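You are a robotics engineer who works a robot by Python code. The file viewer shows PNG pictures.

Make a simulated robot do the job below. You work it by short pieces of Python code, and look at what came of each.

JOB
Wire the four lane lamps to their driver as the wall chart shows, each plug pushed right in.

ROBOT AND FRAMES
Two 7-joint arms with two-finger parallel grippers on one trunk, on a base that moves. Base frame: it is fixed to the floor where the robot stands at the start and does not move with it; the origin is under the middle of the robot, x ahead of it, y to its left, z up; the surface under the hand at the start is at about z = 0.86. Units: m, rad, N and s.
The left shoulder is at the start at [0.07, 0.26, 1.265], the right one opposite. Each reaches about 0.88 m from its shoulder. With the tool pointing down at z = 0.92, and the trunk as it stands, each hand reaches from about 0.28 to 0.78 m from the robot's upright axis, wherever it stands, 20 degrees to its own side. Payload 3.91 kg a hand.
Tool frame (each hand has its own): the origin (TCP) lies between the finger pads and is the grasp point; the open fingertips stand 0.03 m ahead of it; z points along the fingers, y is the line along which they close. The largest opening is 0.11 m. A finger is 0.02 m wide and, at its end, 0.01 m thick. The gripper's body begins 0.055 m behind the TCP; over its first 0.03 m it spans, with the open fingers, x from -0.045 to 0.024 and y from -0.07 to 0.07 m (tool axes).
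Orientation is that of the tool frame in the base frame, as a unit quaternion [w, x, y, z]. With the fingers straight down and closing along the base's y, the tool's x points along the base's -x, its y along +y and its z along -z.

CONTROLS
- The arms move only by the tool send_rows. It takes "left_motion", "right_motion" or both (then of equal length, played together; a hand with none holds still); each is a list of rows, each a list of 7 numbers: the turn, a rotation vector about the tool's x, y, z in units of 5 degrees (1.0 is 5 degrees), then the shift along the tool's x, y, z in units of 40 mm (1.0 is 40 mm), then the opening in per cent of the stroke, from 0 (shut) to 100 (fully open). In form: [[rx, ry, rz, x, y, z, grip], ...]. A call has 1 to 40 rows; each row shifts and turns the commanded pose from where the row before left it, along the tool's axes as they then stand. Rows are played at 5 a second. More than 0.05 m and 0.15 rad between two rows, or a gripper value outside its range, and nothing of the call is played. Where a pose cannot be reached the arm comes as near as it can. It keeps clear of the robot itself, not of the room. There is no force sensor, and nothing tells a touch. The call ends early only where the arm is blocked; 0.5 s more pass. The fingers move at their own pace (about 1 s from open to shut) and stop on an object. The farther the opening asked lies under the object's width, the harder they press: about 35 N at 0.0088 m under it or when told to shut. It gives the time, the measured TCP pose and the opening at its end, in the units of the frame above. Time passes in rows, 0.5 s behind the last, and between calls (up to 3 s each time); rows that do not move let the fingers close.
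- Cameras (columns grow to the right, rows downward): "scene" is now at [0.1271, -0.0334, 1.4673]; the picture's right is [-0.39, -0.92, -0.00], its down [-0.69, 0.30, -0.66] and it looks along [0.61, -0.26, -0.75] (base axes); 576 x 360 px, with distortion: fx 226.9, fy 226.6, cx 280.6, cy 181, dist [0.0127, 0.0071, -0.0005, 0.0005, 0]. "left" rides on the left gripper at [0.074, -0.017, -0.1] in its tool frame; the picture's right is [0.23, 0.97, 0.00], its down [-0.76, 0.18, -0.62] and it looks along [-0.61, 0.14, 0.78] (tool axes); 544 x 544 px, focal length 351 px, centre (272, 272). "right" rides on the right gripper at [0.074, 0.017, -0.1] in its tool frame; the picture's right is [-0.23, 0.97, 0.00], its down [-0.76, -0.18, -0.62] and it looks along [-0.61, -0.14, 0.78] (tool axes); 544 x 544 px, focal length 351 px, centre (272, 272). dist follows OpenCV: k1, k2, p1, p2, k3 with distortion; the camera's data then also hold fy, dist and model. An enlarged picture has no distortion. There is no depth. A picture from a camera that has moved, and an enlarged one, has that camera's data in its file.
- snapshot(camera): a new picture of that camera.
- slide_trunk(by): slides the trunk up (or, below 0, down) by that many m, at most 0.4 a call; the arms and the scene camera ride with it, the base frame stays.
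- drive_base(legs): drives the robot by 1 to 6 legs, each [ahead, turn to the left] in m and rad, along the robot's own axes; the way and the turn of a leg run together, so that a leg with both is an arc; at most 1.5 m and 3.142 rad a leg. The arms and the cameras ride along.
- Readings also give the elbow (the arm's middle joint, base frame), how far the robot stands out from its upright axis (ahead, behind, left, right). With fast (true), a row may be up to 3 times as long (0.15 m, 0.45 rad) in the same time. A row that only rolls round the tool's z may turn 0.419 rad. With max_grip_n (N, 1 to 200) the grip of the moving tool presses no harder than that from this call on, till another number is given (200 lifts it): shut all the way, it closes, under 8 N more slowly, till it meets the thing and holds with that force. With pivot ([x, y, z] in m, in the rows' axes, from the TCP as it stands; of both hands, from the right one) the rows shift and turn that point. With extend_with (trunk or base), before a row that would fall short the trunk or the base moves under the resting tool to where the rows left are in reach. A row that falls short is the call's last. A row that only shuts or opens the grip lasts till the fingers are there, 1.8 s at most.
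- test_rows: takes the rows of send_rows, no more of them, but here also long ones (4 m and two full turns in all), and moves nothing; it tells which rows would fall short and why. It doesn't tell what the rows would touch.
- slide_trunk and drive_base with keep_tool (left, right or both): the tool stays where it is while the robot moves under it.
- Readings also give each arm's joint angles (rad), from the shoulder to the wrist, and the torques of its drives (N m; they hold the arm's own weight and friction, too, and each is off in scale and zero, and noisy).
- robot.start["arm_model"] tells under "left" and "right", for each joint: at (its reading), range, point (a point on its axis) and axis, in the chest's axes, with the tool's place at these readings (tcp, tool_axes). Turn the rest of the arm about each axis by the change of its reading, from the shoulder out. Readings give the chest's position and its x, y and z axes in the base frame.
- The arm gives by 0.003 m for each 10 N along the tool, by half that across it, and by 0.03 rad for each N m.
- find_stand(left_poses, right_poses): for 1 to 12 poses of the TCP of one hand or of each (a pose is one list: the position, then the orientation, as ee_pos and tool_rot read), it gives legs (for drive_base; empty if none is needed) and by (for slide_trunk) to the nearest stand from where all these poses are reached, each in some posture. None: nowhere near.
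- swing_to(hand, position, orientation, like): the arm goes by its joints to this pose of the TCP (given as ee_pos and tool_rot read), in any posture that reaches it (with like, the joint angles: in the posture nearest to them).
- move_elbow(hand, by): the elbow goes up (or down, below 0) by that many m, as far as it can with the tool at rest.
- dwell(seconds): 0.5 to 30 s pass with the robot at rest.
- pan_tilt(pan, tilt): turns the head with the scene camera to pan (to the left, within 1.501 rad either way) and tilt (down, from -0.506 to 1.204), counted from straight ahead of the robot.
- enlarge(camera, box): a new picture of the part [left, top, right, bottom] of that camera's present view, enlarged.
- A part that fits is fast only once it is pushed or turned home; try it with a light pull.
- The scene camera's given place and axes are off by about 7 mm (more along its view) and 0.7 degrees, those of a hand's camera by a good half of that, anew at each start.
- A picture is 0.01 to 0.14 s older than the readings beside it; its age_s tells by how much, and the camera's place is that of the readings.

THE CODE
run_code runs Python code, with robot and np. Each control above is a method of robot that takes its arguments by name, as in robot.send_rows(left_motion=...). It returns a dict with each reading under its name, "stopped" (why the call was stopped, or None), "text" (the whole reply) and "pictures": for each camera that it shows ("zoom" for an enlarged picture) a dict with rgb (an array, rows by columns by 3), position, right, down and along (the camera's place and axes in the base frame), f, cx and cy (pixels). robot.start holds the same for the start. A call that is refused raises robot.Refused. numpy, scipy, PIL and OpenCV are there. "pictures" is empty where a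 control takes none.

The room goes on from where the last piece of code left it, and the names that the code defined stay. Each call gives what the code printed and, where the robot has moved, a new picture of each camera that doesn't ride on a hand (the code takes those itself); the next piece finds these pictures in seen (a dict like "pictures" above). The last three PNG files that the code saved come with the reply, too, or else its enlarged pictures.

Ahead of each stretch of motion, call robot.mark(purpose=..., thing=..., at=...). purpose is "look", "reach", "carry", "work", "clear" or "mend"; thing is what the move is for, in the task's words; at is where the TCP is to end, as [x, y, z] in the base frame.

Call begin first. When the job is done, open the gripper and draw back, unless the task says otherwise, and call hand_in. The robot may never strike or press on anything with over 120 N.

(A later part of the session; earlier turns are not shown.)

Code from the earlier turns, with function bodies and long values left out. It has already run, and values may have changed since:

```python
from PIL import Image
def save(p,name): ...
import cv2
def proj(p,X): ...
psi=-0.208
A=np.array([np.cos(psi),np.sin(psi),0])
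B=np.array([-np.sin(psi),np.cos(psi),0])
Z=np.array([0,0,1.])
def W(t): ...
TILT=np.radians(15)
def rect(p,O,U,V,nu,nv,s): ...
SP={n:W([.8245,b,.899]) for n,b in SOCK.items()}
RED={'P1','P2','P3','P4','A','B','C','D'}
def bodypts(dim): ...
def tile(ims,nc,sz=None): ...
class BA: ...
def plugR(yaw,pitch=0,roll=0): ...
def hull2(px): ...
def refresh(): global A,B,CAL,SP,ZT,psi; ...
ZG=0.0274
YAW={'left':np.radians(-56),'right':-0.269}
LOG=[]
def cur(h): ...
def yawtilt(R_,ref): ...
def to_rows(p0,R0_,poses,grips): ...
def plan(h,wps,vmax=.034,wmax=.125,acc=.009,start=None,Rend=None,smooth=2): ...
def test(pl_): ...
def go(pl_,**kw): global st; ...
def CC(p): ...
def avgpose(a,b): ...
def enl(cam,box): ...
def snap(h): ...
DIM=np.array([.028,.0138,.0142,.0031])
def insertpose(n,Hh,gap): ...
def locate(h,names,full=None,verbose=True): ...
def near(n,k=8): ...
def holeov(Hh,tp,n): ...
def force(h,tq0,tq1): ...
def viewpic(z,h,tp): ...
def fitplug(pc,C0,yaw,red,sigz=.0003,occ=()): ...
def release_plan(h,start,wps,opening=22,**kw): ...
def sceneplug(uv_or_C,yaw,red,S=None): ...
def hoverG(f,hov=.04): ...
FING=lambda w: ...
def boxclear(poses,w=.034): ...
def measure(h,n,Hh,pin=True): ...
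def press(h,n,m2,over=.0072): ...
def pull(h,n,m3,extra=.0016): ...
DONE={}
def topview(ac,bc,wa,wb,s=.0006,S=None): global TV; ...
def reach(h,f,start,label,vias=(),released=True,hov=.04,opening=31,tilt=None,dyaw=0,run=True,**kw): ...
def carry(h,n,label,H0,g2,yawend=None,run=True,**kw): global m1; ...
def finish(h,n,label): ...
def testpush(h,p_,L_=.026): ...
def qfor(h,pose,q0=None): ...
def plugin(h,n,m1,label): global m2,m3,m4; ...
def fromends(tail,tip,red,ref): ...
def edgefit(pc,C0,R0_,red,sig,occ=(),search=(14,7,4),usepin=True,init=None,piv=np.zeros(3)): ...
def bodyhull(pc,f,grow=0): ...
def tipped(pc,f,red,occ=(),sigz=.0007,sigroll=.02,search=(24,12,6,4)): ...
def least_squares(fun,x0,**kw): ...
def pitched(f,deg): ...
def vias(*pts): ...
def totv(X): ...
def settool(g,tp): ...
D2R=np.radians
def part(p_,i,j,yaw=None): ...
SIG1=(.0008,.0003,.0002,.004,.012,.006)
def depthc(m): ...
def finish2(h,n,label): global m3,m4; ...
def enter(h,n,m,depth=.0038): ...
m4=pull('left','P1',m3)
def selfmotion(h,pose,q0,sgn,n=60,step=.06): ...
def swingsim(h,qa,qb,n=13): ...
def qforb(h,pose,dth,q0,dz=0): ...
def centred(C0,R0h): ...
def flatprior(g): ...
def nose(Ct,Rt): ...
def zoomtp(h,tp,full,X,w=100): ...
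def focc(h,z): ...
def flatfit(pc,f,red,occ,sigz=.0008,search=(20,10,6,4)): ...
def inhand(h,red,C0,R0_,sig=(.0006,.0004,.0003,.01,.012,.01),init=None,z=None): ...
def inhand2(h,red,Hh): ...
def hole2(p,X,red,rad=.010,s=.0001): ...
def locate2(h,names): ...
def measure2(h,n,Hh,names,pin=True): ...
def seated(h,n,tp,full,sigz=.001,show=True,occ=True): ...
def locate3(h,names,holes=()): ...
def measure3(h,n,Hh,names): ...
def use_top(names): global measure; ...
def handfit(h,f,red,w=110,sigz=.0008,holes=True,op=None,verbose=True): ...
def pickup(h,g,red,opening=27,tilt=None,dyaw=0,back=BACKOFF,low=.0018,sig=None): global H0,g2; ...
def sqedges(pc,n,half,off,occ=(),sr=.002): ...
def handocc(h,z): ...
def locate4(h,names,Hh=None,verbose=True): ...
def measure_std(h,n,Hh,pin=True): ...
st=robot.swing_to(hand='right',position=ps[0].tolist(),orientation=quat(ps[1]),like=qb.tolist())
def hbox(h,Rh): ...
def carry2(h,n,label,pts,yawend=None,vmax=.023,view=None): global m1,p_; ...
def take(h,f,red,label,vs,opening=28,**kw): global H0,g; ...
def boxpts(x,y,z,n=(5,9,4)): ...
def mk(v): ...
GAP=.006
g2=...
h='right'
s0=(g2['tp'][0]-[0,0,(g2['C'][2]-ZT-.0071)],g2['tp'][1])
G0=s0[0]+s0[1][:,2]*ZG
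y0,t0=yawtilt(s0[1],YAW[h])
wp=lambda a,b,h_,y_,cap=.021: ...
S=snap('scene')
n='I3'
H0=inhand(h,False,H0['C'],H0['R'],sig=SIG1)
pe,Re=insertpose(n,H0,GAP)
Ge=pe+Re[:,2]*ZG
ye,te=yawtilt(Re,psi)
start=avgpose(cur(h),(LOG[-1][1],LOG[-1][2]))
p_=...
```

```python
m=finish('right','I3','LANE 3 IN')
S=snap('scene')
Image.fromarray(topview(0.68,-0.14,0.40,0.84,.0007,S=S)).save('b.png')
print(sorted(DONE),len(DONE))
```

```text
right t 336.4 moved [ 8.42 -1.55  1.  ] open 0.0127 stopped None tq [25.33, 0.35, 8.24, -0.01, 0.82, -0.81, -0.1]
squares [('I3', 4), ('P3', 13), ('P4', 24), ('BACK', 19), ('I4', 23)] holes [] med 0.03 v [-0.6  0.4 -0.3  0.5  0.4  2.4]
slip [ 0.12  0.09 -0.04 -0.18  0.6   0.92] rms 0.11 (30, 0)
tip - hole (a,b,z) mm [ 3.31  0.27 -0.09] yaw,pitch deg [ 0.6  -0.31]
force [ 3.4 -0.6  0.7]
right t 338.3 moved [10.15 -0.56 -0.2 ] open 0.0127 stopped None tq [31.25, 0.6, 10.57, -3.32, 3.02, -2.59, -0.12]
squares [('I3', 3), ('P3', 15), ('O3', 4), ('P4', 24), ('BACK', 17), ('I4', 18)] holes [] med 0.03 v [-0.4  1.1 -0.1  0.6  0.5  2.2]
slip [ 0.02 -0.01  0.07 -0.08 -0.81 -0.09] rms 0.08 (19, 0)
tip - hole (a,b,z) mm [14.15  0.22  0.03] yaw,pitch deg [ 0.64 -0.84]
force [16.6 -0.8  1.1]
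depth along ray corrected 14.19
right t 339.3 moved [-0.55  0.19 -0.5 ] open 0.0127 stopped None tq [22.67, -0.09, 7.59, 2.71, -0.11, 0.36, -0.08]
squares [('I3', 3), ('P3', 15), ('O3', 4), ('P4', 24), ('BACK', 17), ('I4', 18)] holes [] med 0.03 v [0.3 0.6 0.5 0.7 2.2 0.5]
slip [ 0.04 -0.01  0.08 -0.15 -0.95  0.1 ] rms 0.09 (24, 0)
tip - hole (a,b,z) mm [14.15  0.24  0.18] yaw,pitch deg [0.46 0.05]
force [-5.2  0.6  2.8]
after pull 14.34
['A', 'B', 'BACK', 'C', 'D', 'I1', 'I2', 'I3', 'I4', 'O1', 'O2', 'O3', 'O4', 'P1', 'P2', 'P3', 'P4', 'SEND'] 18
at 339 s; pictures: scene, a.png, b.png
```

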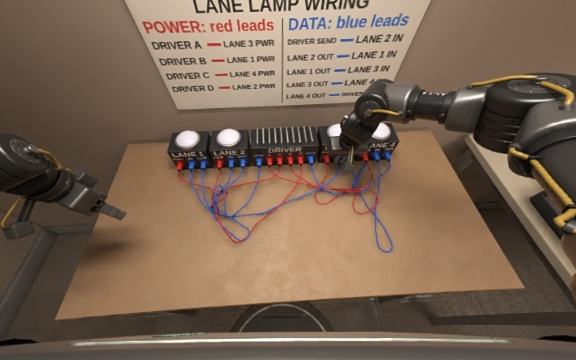

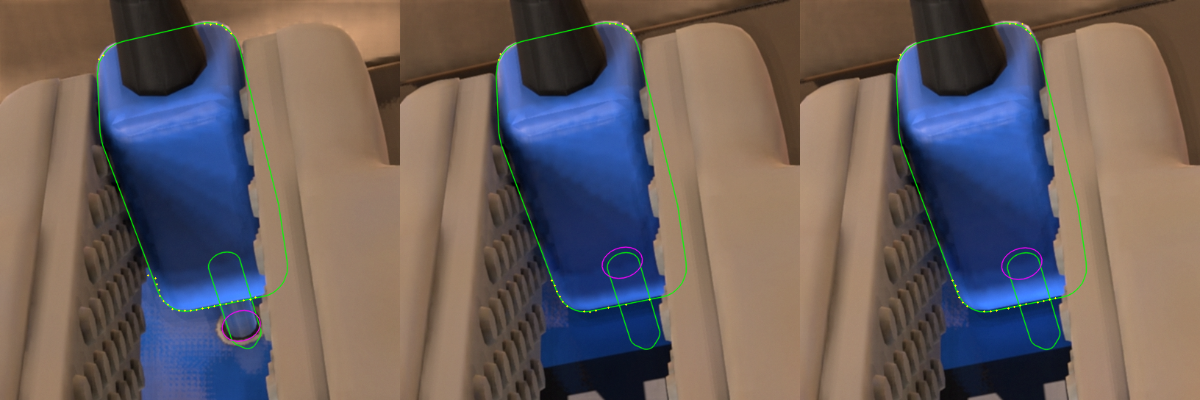

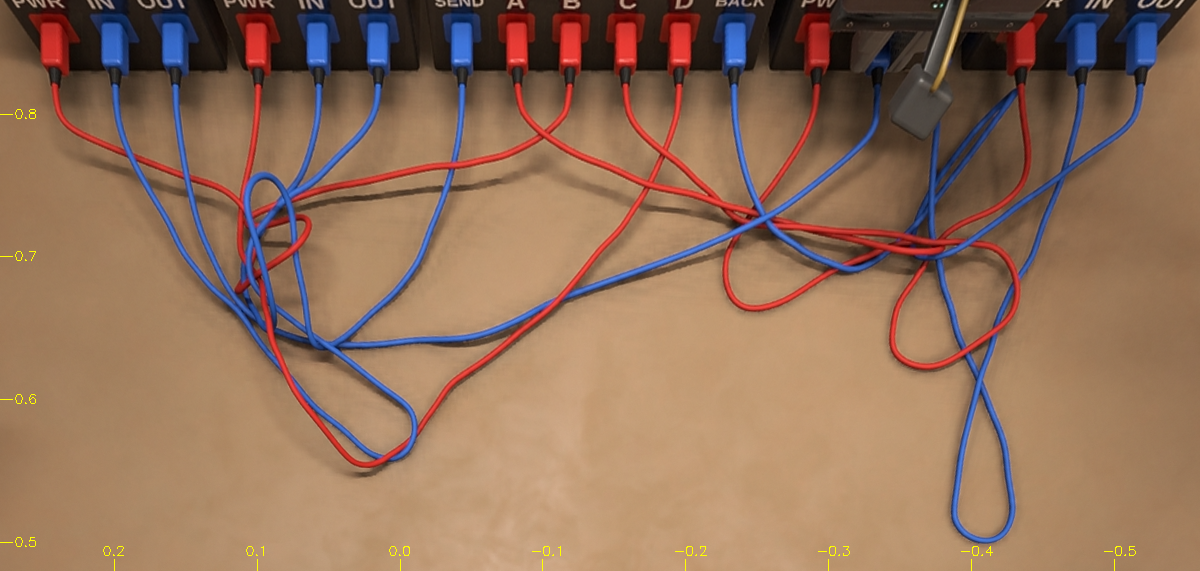

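```python
h='right'
p_=release_plan(h,m4['start'],[(W([.75,-.345,ZT+.10]),psi,TILT,35),(W([.64,-.44,ZT+.17]),psi+D2R(10),TILT,60)])
r_=test(p_);print(boxclear(p_['poses'],.03).min())
if 'every row is in reach' in r_['text']:
    robot.mark(purpose='clear',thing='plug in LANE 3 IN',at=p_['poses'][-1][0].tolist());go(p_)
S=snap('scene')
ims=[]
for names in (['P1','I1','O1'],['P2','I2','O2'],['SEND','A','B'],['C','D','BACK'],['P3','I3','O3'],['P4','I4','O4']):
    u,v=proj(CC(S),SP[names[1]]-A*.01);ims.append(enl('scene',[int(u-24),int(v-17),int(u+24),int(v+13)])['rgb'])
Image.fromarray(tile(ims,3,(576,360))).save('a.png')
save(snap('right'),'b.png')
Image.fromarray(topview(0.70,-0.14,0.44,0.84,.0006,S=S)).save('c.png')
```

```text
13 rows; every row is in reach
8.4
right t 342.8 err mm [-1.12  0.09  0.88] mrad [-1.6 -1.  -4.2] open 0.0657 q [1.693, 0.979, -1.85, 2.238, -1.246, -0.276, 2.557]
at 343 s; pictures: scene, a.png, b.png, c.png
```

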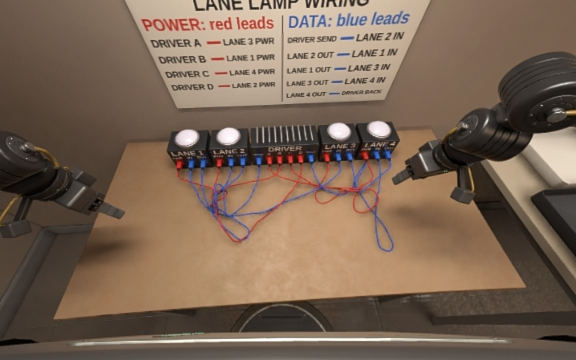

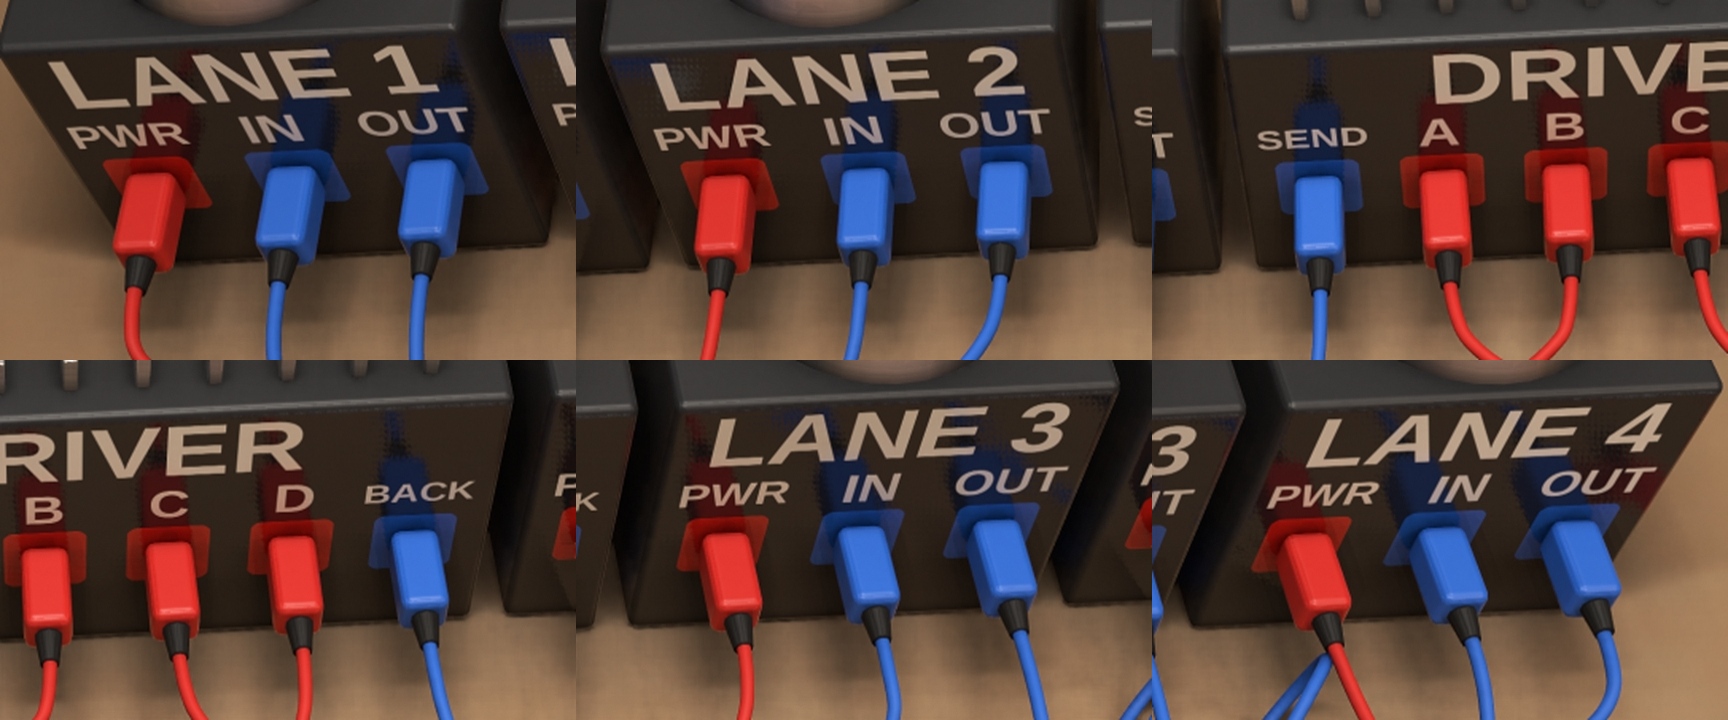

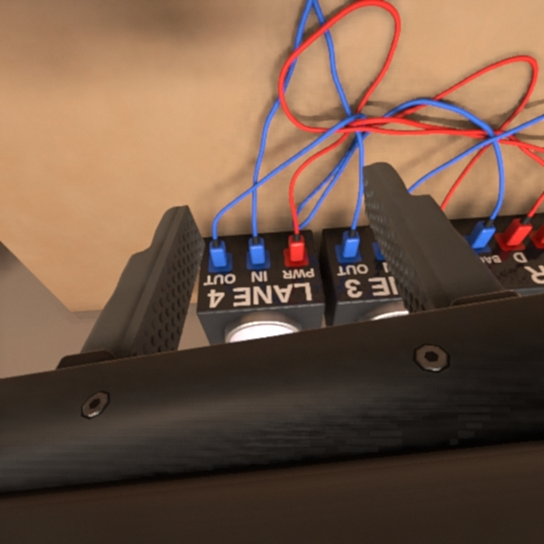

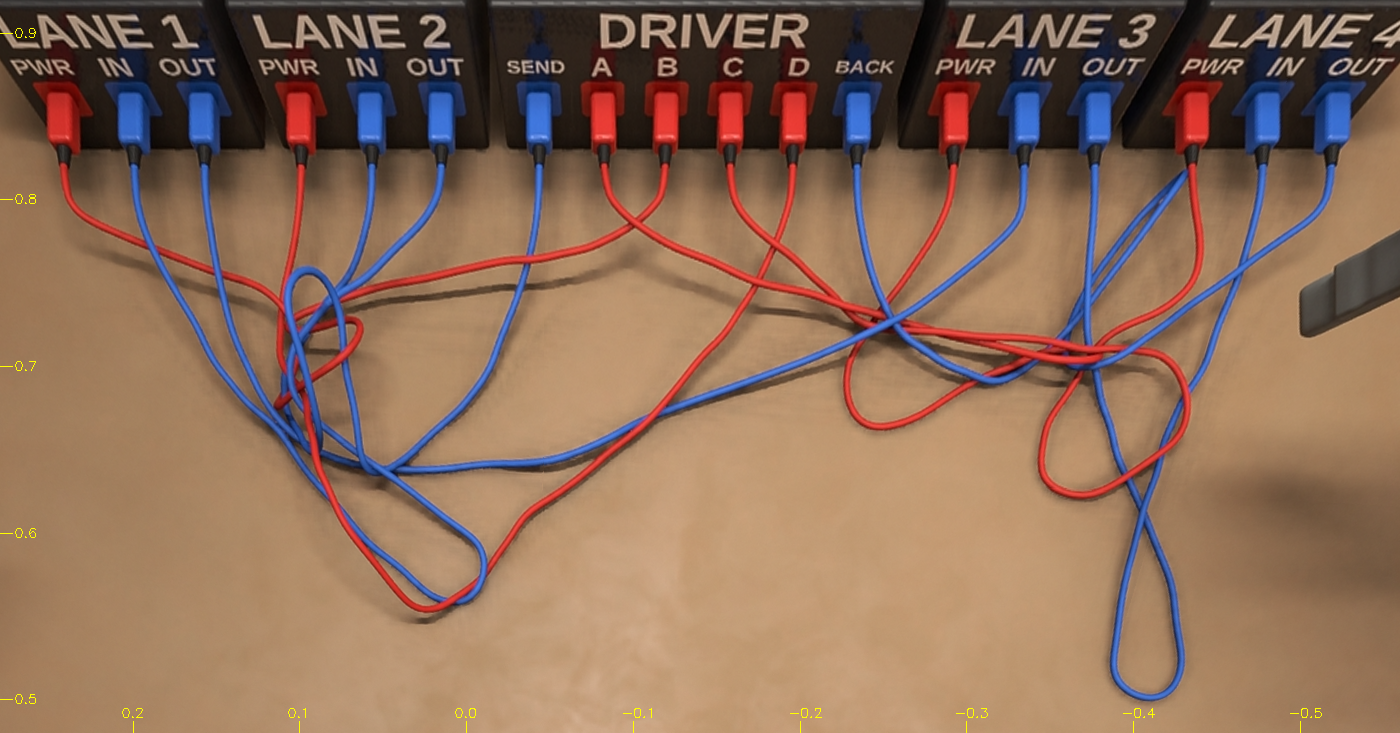

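```python
order=['P1','I1','O1','P2','I2','O2','SEND','A','B','C','D','BACK','P3','I3','O3','P4','I4','O4']
ims=[];res={}
for n in order:
    red=n in RED;C0=SP[n]-A*.0136
    u,v=proj(CC(S),C0);z=CC(enl('scene',[int(u-24),int(v-15),int(u+24),int(v+15)]))
    # rectified on the plane of the plug's top face
    im=rect(z,SP[n]-A*.012+Z*.007,-B,-A,200,360,.00016)
    ims.append(cv2.putText(im.copy(),n,(4,350),0,.6,(255,255,0),2))
    occ=[hull2(proj(z,np.array([SP[n]+A*x+B*y+Z*zz for x in(-.003,.003) for y in(-.013,.013) for zz in(-.013,.013)])))]
    try:
        ft=edgefit(z,C0,plugR(psi),red,(.002,.002,.00005,.01,.005,.005),occ,usepin=False,search=(6,4))
        e=sqedges(z,n,.0122,.00025,[hull2(proj(z,bodypts(DIM+.003)@plugR(psi).T+C0))],.003)
        dz=[]
        for k,_,px in e:
            if k==2:
                d=z['along']+((px[0]-z['cx'])*z['right']+(px[1]-z['cy'])*z['down'])/z['f'];X=z['position']+d*((SP[n][2]+.0122-z['position'][2])/d[2]);dz.append((X-SP[n])@A)
        res[n]=(ft['x'][0]*1e3,np.median(dz)*1e3 if dz else np.nan)
        print(n,'plug a %.2f'%res[n][0],'square top a %.2f'%res[n][1],'diff %.2f'%(res[n][0]-res[n][1]),'rot',np.round(np.degrees(ft['x'][3:]),1),ft['n'],len(dz))
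    except Exception as ex: print(n,'err',ex)
Image.fromarray(np.vstack([np.hstack(ims[:9]),np.hstack(ims[9:])])).save('a.png')
save(enl('scene',[150,0,420,115]),'b.png')
Image.fromarray(topview(0.68,0.08,0.26,0.26,.00025,S=S)).save('c.png')
```

```text
P1 plug a -0.23 square top a 0.46 diff -0.69 rot [-1.1  0.1 -0.2] (56, 0) 4
I1 plug a -0.39 square top a 0.31 diff -0.70 rot [-1.3  0.1 -0.2] (55, 0) 3
O1 plug a -0.45 square top a 0.35 diff -0.80 rot [-1.1  0.1 -0.3] (52, 0) 3
P2 plug a -0.32 square top a 0.57 diff -0.89 rot [-0.8  0.  -0.2] (51, 0) 4
I2 plug a -0.21 square top a 0.62 diff -0.83 rot [-1.2  0.1 -0.3] (50, 0) 4
O2 plug a -0.03 square top a 0.74 diff -0.77 rot [-1.2  0.1 -0.3] (50, 0) 3
SEND plug a -0.03 square top a 0.55 diff -0.58 rot [-0.7  0.  -0.1] (49, 0) 4
A plug a 0.11 square top a 0.62 diff -0.51 rot [-0.9  0.  -0. ] (50, 0) 4
B plug a 0.02 square top a 0.60 diff -0.58 rot [0.8 0.  0.1] (50, 0) 3
C plug a -0.11 square top a 0.67 diff -0.78 rot [0.6 0.  0.1] (50, 0) 3
D plug a -0.26 square top a 0.73 diff -0.99 rot [1.  0.  0.1] (49, 0) 4
BACK plug a -0.18 square top a 0.56 diff -0.74 rot [1.3 0.1 0.3] (51, 0) 4
P3 plug a -0.52 square top a 0.71 diff -1.23 rot [1.1 0.  0.1] (50, 0) 4
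I3 plug a -0.31 square top a 0.64 diff -0.95 rot [1.  0.1 0.2] (51, 0) 4
O3 plug a -0.16 square top a 0.75 diff -0.92 rot [1.3 0.1 0.3] (53, 0) 4
P4 plug a -0.22 square top a 0.83 diff -1.05 rot [ 0.8  0.  -0. ] (57, 0) 4
I4 plug a -0.12 square top a 0.71 diff -0.83 rot [ 0.8 -0.  -0. ] (59, 0) 4
O4 plug a 0.31 square top a 0.78 diff -0.47 rot [0.7 0.1 0.1] (58, 0) 5
at 343 s; pictures: a.png, b.png, c.png
```

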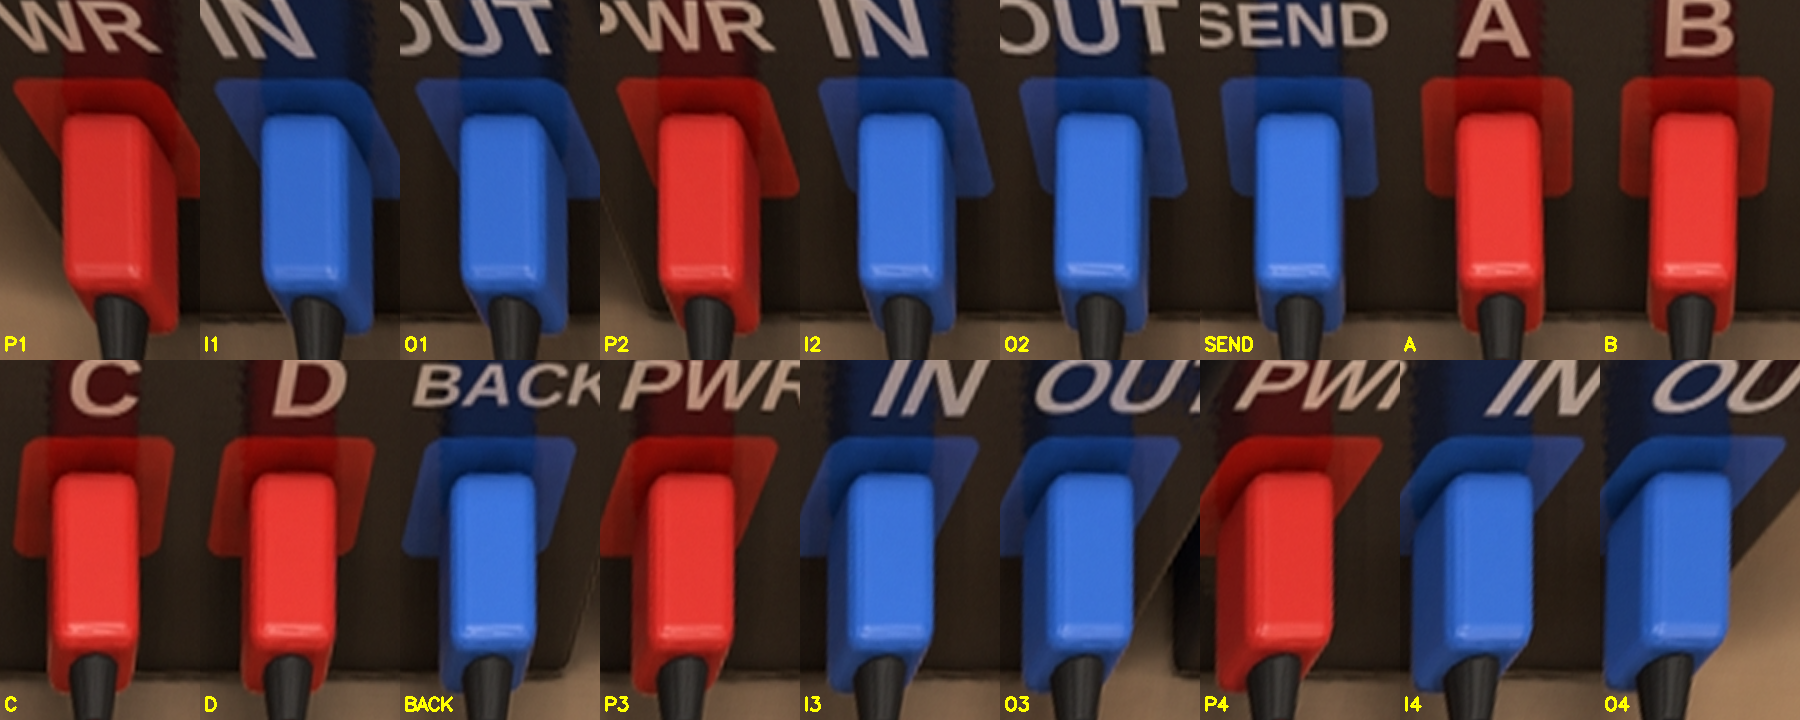

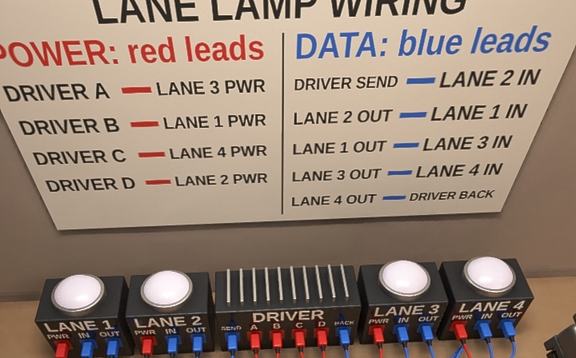

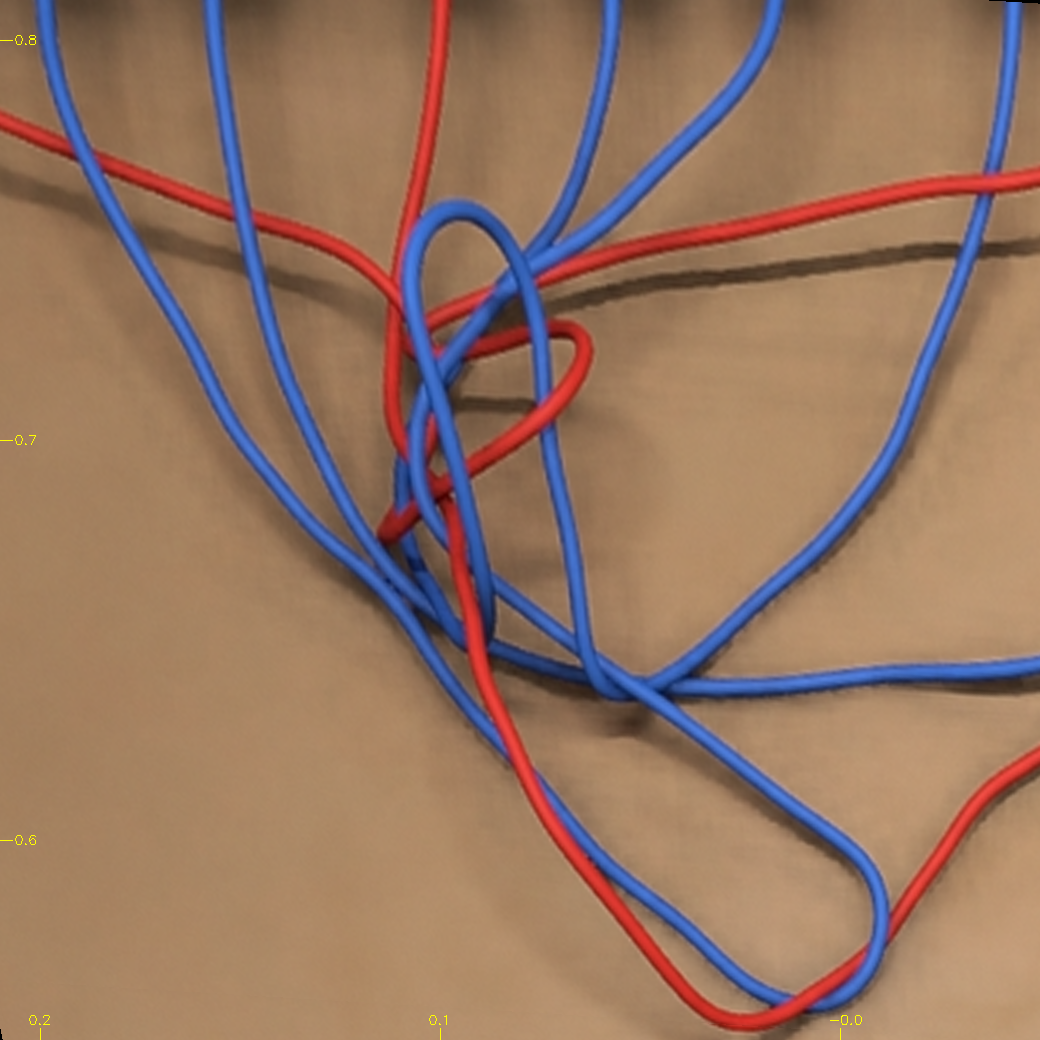

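Request:
hand_in()

```text
Handed in.
```

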